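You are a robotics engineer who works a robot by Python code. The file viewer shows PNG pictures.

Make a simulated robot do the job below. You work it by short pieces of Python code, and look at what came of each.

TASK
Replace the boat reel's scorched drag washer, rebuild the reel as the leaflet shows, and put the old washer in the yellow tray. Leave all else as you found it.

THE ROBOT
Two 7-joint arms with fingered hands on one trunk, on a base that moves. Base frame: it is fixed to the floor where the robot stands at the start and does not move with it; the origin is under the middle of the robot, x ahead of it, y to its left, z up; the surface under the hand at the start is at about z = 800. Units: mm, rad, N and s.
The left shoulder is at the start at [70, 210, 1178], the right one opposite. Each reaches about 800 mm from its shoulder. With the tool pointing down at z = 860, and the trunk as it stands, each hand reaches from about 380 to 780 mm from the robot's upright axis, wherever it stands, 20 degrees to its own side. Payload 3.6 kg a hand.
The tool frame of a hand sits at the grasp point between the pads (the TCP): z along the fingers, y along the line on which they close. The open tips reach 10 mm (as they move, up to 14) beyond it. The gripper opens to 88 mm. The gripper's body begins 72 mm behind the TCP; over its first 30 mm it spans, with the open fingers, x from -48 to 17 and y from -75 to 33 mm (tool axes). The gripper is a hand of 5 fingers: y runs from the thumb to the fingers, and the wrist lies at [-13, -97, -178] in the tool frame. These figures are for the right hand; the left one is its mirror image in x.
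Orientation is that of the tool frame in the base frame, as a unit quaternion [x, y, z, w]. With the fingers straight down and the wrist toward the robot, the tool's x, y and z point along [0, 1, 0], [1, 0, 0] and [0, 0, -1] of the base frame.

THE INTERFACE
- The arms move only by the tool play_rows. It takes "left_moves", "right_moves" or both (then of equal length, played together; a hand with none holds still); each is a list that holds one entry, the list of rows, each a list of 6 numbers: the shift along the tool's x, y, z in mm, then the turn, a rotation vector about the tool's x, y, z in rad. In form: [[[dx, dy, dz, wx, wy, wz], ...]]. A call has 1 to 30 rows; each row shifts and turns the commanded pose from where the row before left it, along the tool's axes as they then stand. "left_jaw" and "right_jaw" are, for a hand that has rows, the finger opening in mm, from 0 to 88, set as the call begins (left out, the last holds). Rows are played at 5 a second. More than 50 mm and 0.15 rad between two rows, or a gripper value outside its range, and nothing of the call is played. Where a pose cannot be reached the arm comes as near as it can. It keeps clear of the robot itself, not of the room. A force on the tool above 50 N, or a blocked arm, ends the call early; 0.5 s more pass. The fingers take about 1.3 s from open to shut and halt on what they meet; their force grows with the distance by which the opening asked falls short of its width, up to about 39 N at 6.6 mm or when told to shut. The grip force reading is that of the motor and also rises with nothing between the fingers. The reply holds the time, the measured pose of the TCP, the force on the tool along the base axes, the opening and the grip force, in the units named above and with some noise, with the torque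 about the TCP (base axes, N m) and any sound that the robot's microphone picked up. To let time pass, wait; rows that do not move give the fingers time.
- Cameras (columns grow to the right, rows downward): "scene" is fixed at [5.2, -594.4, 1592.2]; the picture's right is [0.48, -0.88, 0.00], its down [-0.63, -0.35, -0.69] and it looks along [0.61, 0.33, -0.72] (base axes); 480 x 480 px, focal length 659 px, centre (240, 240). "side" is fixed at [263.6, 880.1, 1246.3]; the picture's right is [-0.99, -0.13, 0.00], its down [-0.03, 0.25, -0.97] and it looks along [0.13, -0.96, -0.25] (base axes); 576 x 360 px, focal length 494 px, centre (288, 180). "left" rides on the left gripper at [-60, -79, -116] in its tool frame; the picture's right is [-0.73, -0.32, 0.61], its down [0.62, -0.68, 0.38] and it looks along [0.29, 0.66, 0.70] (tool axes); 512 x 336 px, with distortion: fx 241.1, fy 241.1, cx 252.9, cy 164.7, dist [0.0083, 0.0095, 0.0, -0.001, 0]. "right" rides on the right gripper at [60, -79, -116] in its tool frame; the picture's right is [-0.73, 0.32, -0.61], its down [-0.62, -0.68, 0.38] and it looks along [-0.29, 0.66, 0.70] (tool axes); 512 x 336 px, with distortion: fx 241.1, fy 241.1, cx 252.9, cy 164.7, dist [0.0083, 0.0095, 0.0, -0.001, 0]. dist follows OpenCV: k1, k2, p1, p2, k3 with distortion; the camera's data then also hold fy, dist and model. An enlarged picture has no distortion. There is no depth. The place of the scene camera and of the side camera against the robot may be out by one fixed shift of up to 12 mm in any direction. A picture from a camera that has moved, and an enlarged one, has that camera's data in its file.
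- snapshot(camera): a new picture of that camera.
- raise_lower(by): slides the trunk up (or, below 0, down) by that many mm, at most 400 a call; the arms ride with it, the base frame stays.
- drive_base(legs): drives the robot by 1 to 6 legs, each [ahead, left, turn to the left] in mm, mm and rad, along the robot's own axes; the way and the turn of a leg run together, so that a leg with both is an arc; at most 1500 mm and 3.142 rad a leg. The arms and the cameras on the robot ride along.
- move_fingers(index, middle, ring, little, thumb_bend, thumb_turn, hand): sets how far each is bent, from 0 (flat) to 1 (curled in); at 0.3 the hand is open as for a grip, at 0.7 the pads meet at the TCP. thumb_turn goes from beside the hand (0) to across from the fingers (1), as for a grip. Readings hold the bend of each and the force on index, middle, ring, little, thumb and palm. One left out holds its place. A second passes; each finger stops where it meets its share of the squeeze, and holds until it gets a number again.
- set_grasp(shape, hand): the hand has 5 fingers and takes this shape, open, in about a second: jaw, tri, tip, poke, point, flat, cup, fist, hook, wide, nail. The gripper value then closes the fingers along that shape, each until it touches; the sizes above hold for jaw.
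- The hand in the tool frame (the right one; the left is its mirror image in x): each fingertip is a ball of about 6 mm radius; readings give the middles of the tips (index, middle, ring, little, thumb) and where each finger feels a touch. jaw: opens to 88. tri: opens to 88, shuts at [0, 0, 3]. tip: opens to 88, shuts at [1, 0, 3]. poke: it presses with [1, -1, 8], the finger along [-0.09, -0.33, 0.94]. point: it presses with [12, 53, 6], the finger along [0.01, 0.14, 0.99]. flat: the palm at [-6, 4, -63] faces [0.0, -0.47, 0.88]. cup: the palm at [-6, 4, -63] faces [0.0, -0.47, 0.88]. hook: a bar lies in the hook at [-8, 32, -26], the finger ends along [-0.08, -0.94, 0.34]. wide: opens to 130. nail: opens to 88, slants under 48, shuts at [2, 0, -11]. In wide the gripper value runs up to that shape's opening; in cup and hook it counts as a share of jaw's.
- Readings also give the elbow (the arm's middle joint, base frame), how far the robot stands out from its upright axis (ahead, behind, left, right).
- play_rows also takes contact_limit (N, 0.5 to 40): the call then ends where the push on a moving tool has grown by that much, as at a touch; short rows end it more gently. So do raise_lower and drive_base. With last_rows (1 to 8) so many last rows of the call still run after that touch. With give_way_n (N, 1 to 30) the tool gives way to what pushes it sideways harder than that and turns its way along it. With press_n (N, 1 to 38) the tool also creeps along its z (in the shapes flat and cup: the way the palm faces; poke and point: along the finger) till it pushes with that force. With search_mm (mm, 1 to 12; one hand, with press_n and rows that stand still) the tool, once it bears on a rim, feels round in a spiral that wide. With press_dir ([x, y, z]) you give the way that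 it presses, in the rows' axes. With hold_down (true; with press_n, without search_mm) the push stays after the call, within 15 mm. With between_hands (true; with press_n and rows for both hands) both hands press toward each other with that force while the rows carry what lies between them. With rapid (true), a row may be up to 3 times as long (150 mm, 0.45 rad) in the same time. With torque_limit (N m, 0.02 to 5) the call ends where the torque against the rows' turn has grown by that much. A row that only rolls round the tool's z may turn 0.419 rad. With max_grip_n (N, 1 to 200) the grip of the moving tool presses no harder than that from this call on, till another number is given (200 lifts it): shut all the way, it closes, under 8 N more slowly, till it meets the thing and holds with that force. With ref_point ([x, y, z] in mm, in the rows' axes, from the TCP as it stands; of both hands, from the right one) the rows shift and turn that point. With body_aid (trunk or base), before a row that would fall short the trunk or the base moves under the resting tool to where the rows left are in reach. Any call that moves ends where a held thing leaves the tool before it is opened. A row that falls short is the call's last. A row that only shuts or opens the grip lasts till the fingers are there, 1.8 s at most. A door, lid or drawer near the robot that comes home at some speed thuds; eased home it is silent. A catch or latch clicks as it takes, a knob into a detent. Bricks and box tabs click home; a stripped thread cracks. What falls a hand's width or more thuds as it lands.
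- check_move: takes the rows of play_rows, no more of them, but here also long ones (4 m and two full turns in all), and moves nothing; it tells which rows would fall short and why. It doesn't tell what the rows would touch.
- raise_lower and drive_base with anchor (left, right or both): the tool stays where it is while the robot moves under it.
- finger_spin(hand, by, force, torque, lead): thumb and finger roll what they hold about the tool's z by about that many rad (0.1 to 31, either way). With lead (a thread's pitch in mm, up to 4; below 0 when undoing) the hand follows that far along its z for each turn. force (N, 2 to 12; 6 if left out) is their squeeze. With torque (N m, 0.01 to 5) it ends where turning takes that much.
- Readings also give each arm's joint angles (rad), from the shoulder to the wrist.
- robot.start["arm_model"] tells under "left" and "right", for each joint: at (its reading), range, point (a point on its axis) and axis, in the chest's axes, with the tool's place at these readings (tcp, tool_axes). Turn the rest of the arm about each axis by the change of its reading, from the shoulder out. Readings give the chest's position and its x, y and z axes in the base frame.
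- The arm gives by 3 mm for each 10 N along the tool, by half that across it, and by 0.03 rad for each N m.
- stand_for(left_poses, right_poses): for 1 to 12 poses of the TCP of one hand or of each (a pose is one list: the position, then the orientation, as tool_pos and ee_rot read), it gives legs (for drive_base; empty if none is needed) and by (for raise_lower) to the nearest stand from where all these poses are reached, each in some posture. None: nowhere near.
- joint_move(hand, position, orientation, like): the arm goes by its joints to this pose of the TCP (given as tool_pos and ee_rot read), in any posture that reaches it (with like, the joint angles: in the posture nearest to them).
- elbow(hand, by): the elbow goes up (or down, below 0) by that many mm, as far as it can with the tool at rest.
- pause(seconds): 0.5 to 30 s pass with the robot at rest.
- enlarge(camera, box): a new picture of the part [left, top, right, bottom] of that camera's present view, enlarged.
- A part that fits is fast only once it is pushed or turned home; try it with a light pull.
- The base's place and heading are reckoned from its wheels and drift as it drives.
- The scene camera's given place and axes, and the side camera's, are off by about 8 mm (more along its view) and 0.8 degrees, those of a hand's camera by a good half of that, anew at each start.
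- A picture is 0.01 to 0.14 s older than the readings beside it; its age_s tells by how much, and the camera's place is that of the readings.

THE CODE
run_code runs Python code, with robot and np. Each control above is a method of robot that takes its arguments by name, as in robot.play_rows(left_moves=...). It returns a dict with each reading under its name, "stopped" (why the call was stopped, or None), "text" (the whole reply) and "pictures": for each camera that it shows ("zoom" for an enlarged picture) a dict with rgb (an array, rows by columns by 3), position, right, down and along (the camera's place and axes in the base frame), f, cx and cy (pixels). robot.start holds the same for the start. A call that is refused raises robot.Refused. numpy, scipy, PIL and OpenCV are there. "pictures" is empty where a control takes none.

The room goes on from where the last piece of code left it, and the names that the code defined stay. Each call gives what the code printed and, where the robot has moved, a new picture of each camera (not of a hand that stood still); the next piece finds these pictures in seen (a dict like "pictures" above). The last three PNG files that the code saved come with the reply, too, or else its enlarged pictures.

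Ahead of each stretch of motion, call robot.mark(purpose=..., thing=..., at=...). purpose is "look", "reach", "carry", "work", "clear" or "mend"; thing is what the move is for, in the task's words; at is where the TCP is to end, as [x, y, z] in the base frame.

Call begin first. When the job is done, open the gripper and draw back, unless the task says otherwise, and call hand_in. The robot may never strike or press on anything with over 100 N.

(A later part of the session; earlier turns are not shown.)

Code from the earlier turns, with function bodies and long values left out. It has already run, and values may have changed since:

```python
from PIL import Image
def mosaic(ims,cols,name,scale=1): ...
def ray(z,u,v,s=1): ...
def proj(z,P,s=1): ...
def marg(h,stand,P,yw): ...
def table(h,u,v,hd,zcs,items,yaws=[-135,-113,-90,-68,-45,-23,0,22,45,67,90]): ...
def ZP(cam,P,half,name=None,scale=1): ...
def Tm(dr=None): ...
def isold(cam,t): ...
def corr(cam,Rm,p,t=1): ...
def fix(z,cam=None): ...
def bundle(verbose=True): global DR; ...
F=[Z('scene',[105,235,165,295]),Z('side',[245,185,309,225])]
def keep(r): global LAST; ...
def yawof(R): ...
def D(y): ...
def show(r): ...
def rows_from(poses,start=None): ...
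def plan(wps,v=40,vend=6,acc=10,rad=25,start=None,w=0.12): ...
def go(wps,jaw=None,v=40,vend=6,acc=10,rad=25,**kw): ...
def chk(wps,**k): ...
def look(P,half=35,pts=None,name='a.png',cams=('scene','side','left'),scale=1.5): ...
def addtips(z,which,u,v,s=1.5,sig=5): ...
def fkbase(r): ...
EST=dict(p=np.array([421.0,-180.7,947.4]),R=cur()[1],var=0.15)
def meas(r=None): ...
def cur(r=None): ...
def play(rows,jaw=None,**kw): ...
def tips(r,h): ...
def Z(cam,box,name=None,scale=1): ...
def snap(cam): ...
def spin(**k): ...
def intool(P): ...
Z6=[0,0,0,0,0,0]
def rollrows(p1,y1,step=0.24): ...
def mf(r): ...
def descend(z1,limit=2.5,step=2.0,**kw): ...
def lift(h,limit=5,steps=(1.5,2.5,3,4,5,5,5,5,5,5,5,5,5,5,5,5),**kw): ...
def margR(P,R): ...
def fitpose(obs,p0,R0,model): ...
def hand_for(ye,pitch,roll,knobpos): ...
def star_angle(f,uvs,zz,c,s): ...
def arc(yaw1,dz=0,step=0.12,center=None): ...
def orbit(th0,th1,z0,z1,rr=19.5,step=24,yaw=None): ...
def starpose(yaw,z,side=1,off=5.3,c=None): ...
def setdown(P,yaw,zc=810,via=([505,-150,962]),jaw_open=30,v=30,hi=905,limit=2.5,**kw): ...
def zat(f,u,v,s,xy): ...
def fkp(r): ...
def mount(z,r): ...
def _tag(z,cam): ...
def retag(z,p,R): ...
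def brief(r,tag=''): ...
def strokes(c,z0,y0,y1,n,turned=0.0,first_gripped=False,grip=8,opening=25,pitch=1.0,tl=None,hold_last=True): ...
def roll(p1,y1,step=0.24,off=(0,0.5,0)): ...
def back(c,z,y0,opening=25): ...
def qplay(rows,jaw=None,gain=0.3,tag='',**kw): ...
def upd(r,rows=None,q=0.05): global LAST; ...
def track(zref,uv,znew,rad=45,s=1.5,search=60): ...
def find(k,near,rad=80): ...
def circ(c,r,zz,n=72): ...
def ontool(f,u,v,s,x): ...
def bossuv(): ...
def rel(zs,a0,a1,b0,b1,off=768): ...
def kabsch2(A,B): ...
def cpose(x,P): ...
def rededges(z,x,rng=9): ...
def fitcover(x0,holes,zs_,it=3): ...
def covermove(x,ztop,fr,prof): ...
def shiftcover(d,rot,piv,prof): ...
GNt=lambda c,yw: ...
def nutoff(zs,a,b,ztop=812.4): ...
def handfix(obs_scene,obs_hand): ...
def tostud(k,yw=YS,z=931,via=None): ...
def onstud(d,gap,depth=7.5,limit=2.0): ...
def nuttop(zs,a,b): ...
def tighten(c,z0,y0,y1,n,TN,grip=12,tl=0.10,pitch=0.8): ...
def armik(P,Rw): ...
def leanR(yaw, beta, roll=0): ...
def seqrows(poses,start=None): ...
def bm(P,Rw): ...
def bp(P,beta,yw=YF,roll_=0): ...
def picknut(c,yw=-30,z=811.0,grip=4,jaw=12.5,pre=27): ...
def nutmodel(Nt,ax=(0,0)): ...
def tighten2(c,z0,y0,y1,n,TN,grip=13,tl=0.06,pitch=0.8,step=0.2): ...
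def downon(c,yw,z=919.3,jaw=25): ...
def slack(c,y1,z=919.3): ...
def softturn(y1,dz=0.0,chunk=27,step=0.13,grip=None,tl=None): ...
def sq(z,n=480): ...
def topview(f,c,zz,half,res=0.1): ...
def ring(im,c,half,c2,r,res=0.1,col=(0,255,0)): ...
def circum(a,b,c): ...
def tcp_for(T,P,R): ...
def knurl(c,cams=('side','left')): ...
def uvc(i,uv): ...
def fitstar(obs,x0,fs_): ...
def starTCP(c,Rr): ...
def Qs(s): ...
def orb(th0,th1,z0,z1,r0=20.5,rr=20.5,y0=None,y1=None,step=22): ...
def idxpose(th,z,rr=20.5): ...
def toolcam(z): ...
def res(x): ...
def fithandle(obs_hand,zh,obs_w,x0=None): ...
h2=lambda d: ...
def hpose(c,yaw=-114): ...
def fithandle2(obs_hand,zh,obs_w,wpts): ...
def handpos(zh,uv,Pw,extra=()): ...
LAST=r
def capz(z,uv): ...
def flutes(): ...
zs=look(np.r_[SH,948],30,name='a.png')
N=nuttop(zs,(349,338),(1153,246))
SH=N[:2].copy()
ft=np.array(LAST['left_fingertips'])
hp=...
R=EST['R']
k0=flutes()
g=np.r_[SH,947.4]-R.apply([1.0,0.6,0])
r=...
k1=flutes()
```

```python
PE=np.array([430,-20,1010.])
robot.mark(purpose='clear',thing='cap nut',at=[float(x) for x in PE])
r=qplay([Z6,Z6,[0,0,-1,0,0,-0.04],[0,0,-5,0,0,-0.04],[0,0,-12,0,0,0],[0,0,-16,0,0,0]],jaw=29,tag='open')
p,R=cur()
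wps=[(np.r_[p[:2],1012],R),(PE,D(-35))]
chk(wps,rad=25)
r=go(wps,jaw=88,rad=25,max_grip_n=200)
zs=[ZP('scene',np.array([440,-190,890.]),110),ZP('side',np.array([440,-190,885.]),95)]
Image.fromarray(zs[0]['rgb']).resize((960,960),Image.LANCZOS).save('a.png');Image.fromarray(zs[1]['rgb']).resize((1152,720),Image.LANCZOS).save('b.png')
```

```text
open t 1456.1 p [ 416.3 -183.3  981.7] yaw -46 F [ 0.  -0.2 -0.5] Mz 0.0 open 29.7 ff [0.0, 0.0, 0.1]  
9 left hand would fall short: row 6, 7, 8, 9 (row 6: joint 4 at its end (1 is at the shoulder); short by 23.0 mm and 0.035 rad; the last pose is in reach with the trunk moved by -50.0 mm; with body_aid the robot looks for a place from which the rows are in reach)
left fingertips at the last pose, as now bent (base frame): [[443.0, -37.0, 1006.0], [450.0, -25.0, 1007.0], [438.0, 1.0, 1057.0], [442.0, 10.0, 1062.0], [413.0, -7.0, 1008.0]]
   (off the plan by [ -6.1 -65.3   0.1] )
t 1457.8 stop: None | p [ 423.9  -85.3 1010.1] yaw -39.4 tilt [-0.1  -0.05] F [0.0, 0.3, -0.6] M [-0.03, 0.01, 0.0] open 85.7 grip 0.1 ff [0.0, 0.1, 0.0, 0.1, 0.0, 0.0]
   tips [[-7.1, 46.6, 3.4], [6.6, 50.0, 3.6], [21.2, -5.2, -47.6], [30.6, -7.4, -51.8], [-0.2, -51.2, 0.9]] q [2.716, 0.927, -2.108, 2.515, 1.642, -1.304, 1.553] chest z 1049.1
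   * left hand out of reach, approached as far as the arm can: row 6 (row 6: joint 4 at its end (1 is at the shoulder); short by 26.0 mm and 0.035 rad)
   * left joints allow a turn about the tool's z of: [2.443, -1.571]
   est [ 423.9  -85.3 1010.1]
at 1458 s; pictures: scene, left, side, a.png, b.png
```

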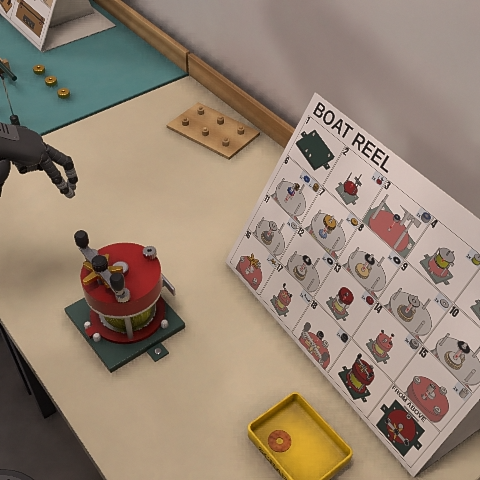

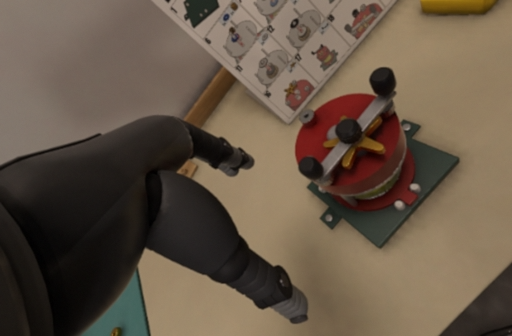

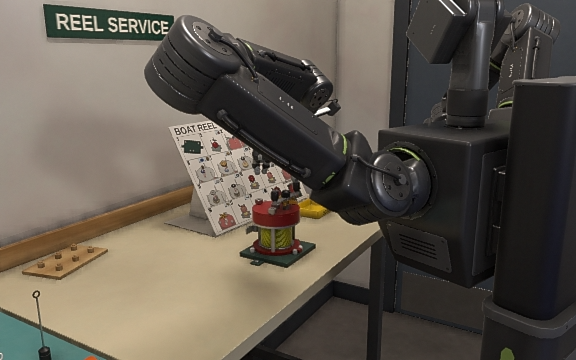

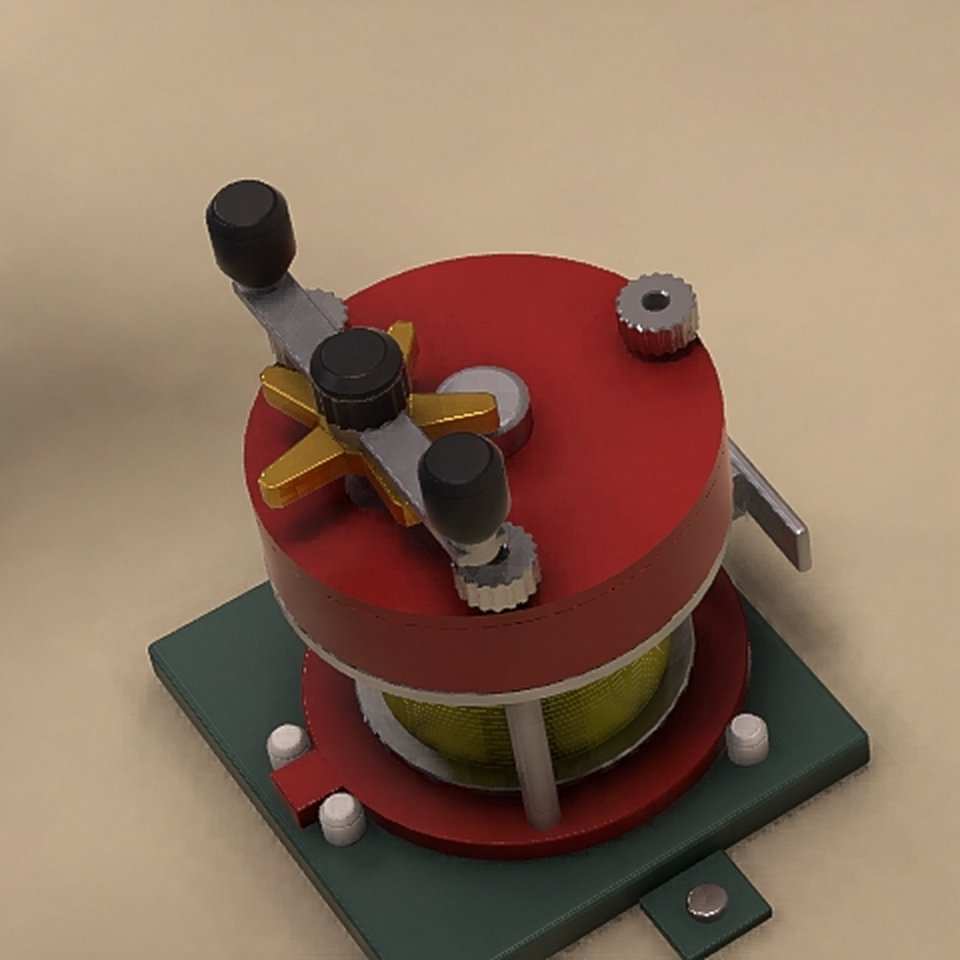

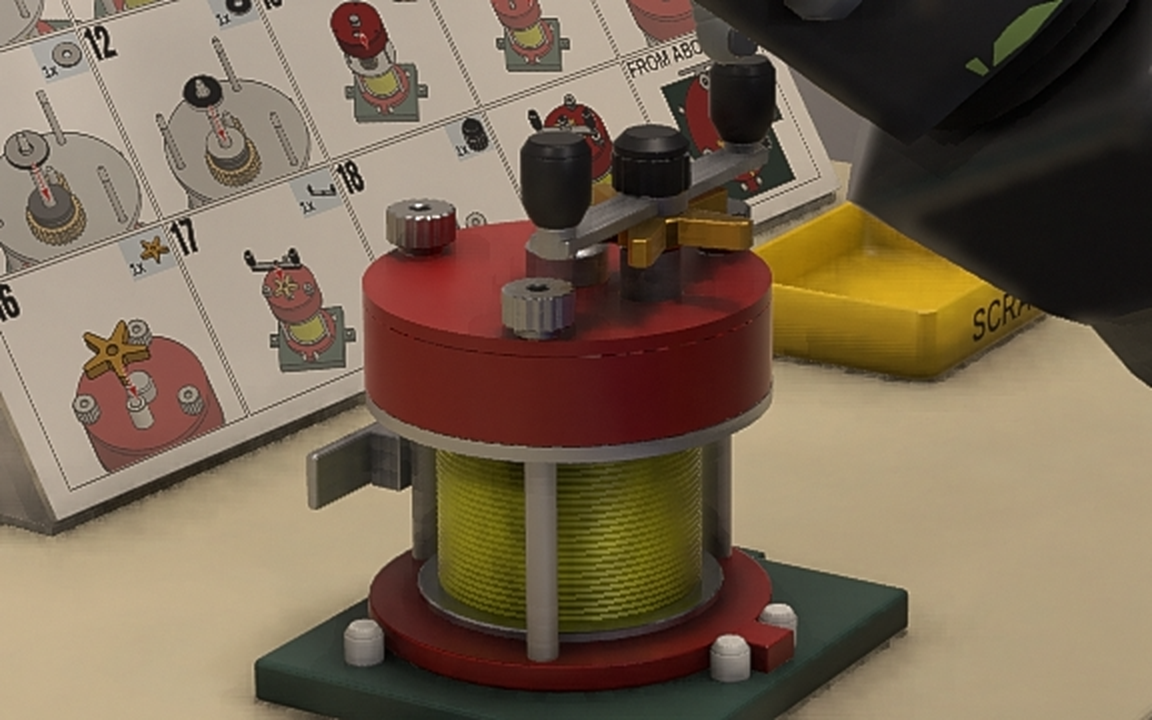

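```python
PE=np.array([520,0,1030.])
robot.mark(purpose='clear',thing='boat reel',at=[float(x) for x in PE])
rows=rows_from(plan([(PE,D(-30))]));t=robot.check_move(left_moves=[rows])['text'];print(t)
if t.startswith('every row'): r=play(rows)
def sameview(fref,cam):
    raw=snap(cam);f=fix(raw);h,w=fref['rgb'].shape[:2]
    c=[proj(f,np.array(ray(fref,u_,v_)[0])+900*ray(fref,u_,v_)[1]) for u_,v_ in ((0,0),(w,h))]
    return Z(cam,[c[0][0],c[0][1],c[1][0],c[1][1]])
now=sameview(fix(F[1]),'side')
up=lambda z,s:np.array(Image.fromarray(z['rgb']).resize((int(z['rgb'].shape[1]*s),int(z['rgb'].shape[0]*s)),Image.LANCZOS))
mosaic([up(F[1],1.5),up(now,1.5)],2,'a.png')
zt_=Z('scene',[235,380,365,480]);zp_=Z('scene',[150,90,280,170]);mosaic([sq(zt_,560),sq(zp_,560)],2,'b.png')
s0=robot.start['pictures']['scene'];mosaic([up(s0,1.6),up(snap('scene'),1.6)],2,'c.png')
```

```text
left hand would fall short: row 5, 6, 7 (row 5: joint 1, 6 at its end (1 is at the shoulder); short by 19.0 mm and 0.017 rad; another posture of the arm reaches the last pose; with body_aid the robot looks for a place from which the rows are in reach)
left fingertips at the last pose, as now bent (base frame): [[559.0, -29.0, 1027.0], [569.0, -19.0, 1028.0], [529.0, 20.0, 1079.0], [532.0, 30.0, 1084.0], [478.0, 25.0, 1031.0]]
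at 1458 s; pictures: scene, side, a.png, b.png, c.png
```

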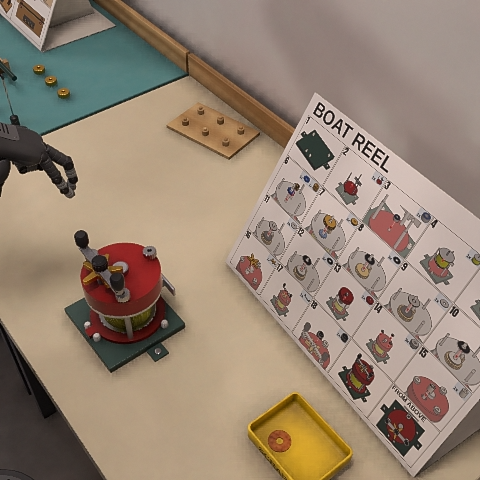

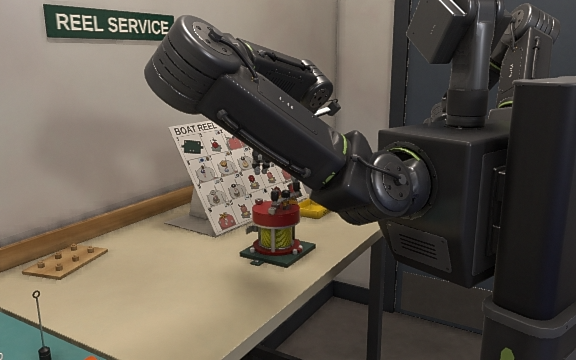

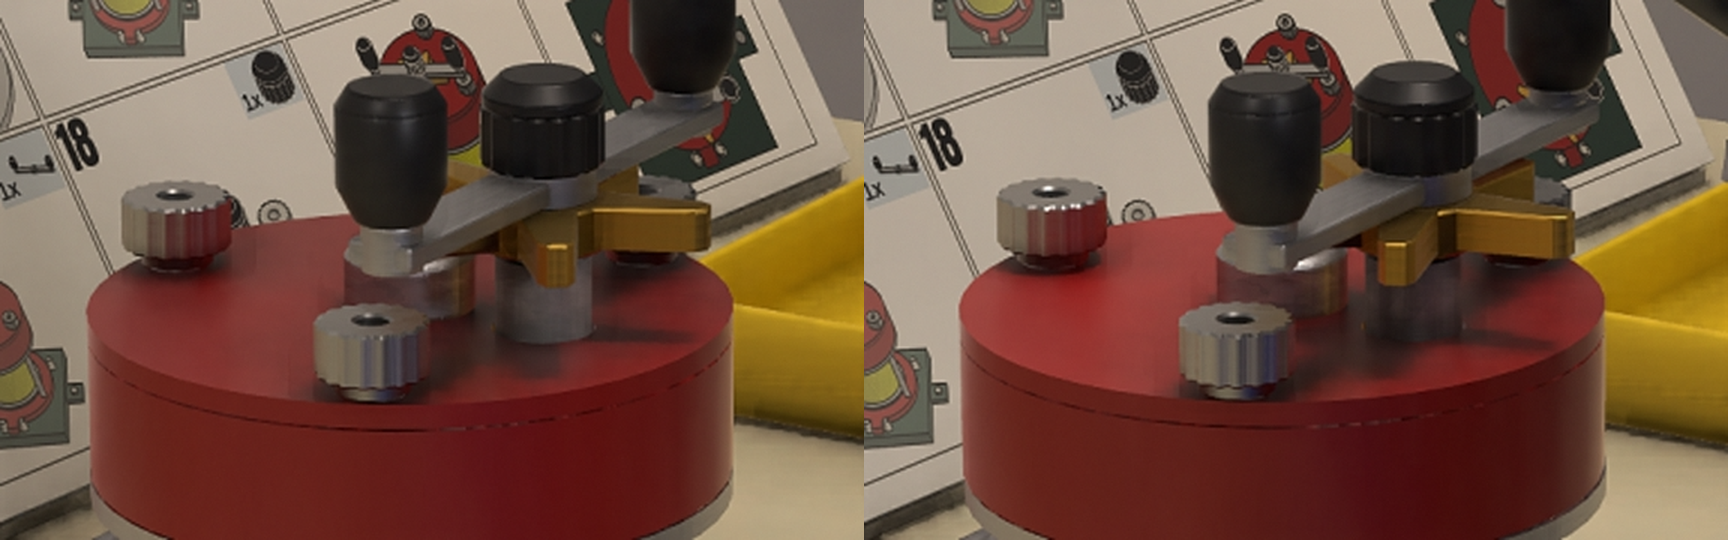

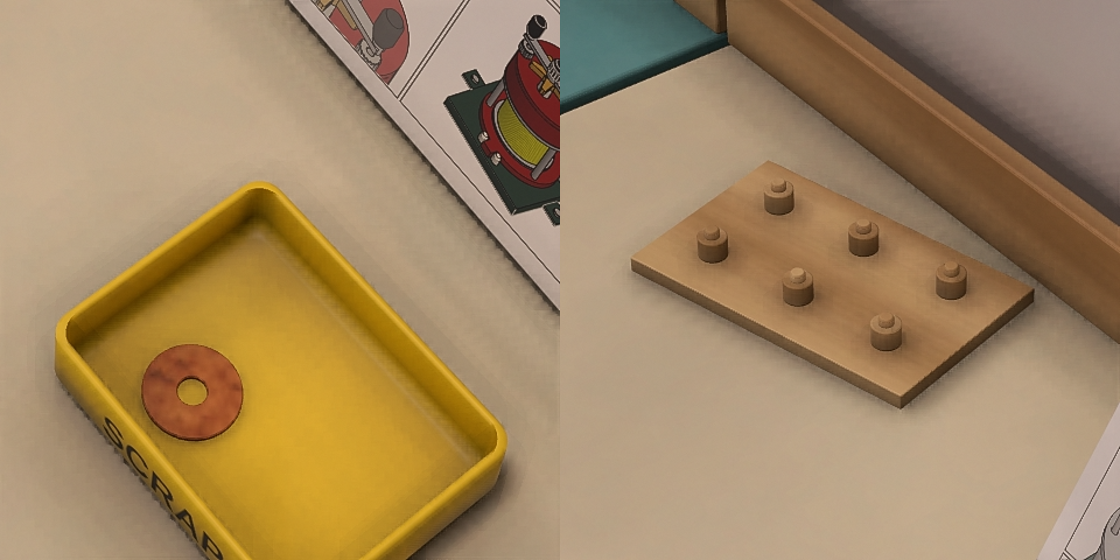

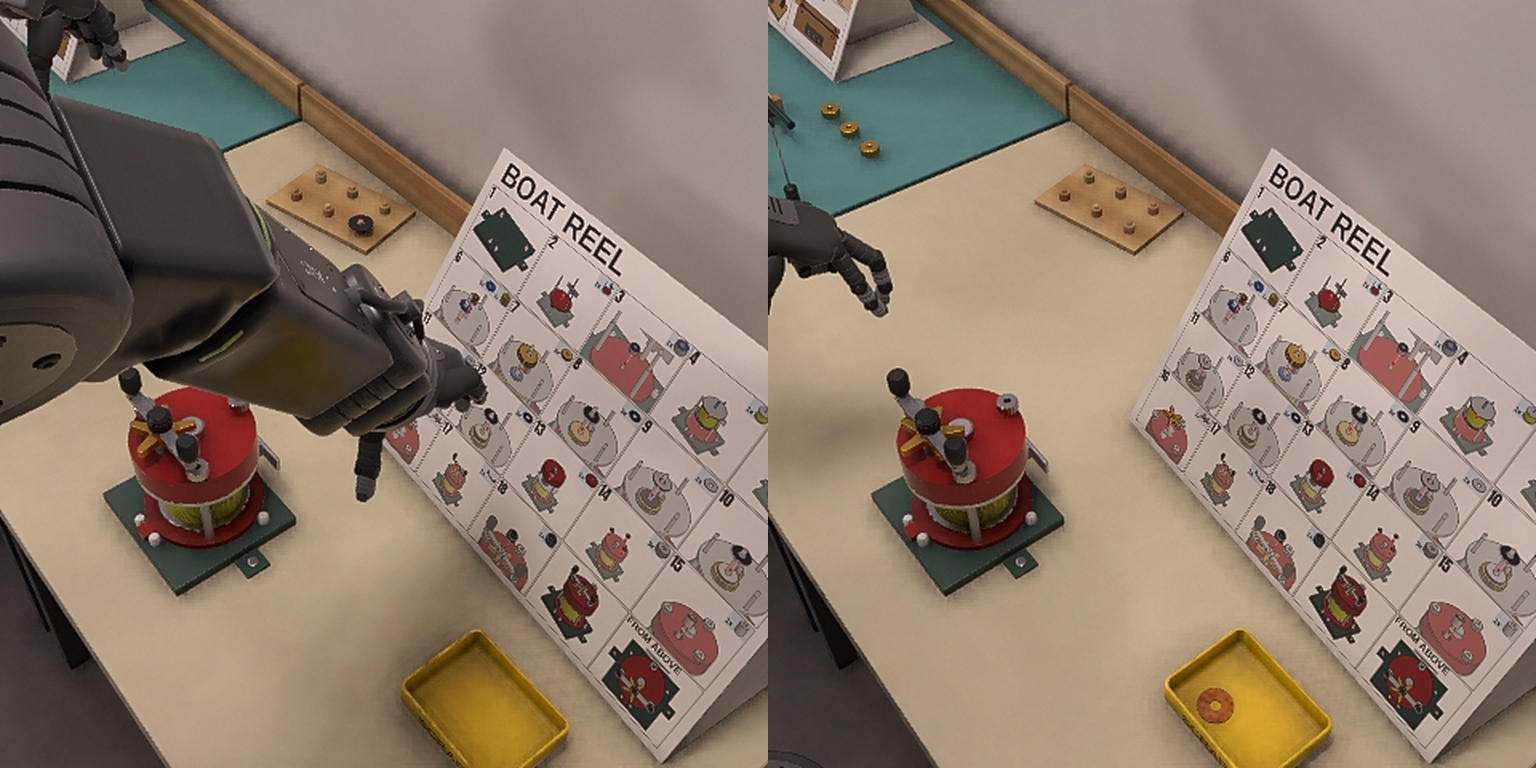

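```python
p=meas()[0]
robot.mark(purpose='clear',thing='boat reel',at=[float(p[0]),float(p[1]),float(p[2]+130)])
r=robot.raise_lower(by=130);LAST=r;print(r['stopped'],r['left_tool_pos'],r['left_opening'],r['right_tool_pos'],r['right_opening'])
```

```text
None [426.6, -85.7, 1140.5] 85.7 [112.8, -534.2, 1028.4] 87.4
at 1460 s; pictures: scene, right, left, side
```

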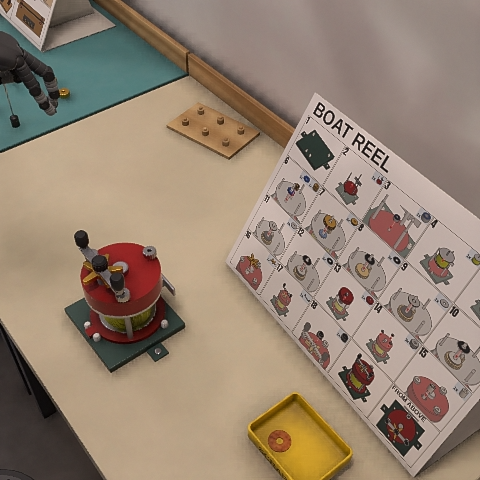

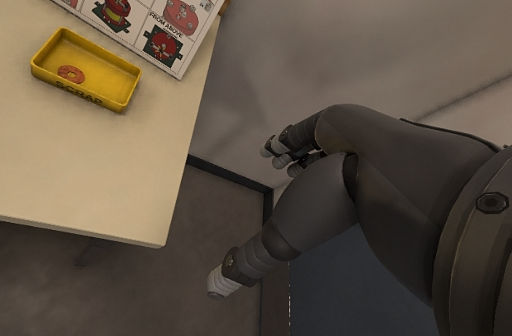

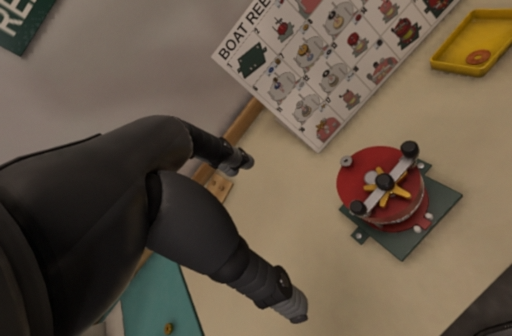

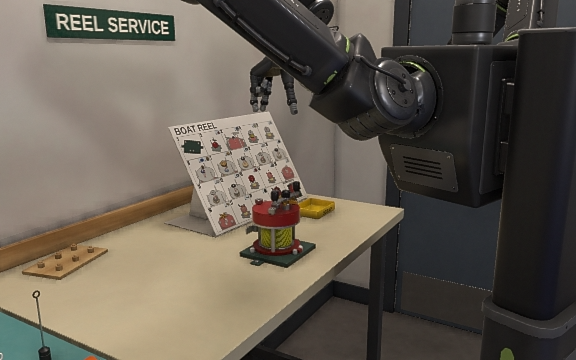

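Request:
hand_in()

```text
Handed in.
```

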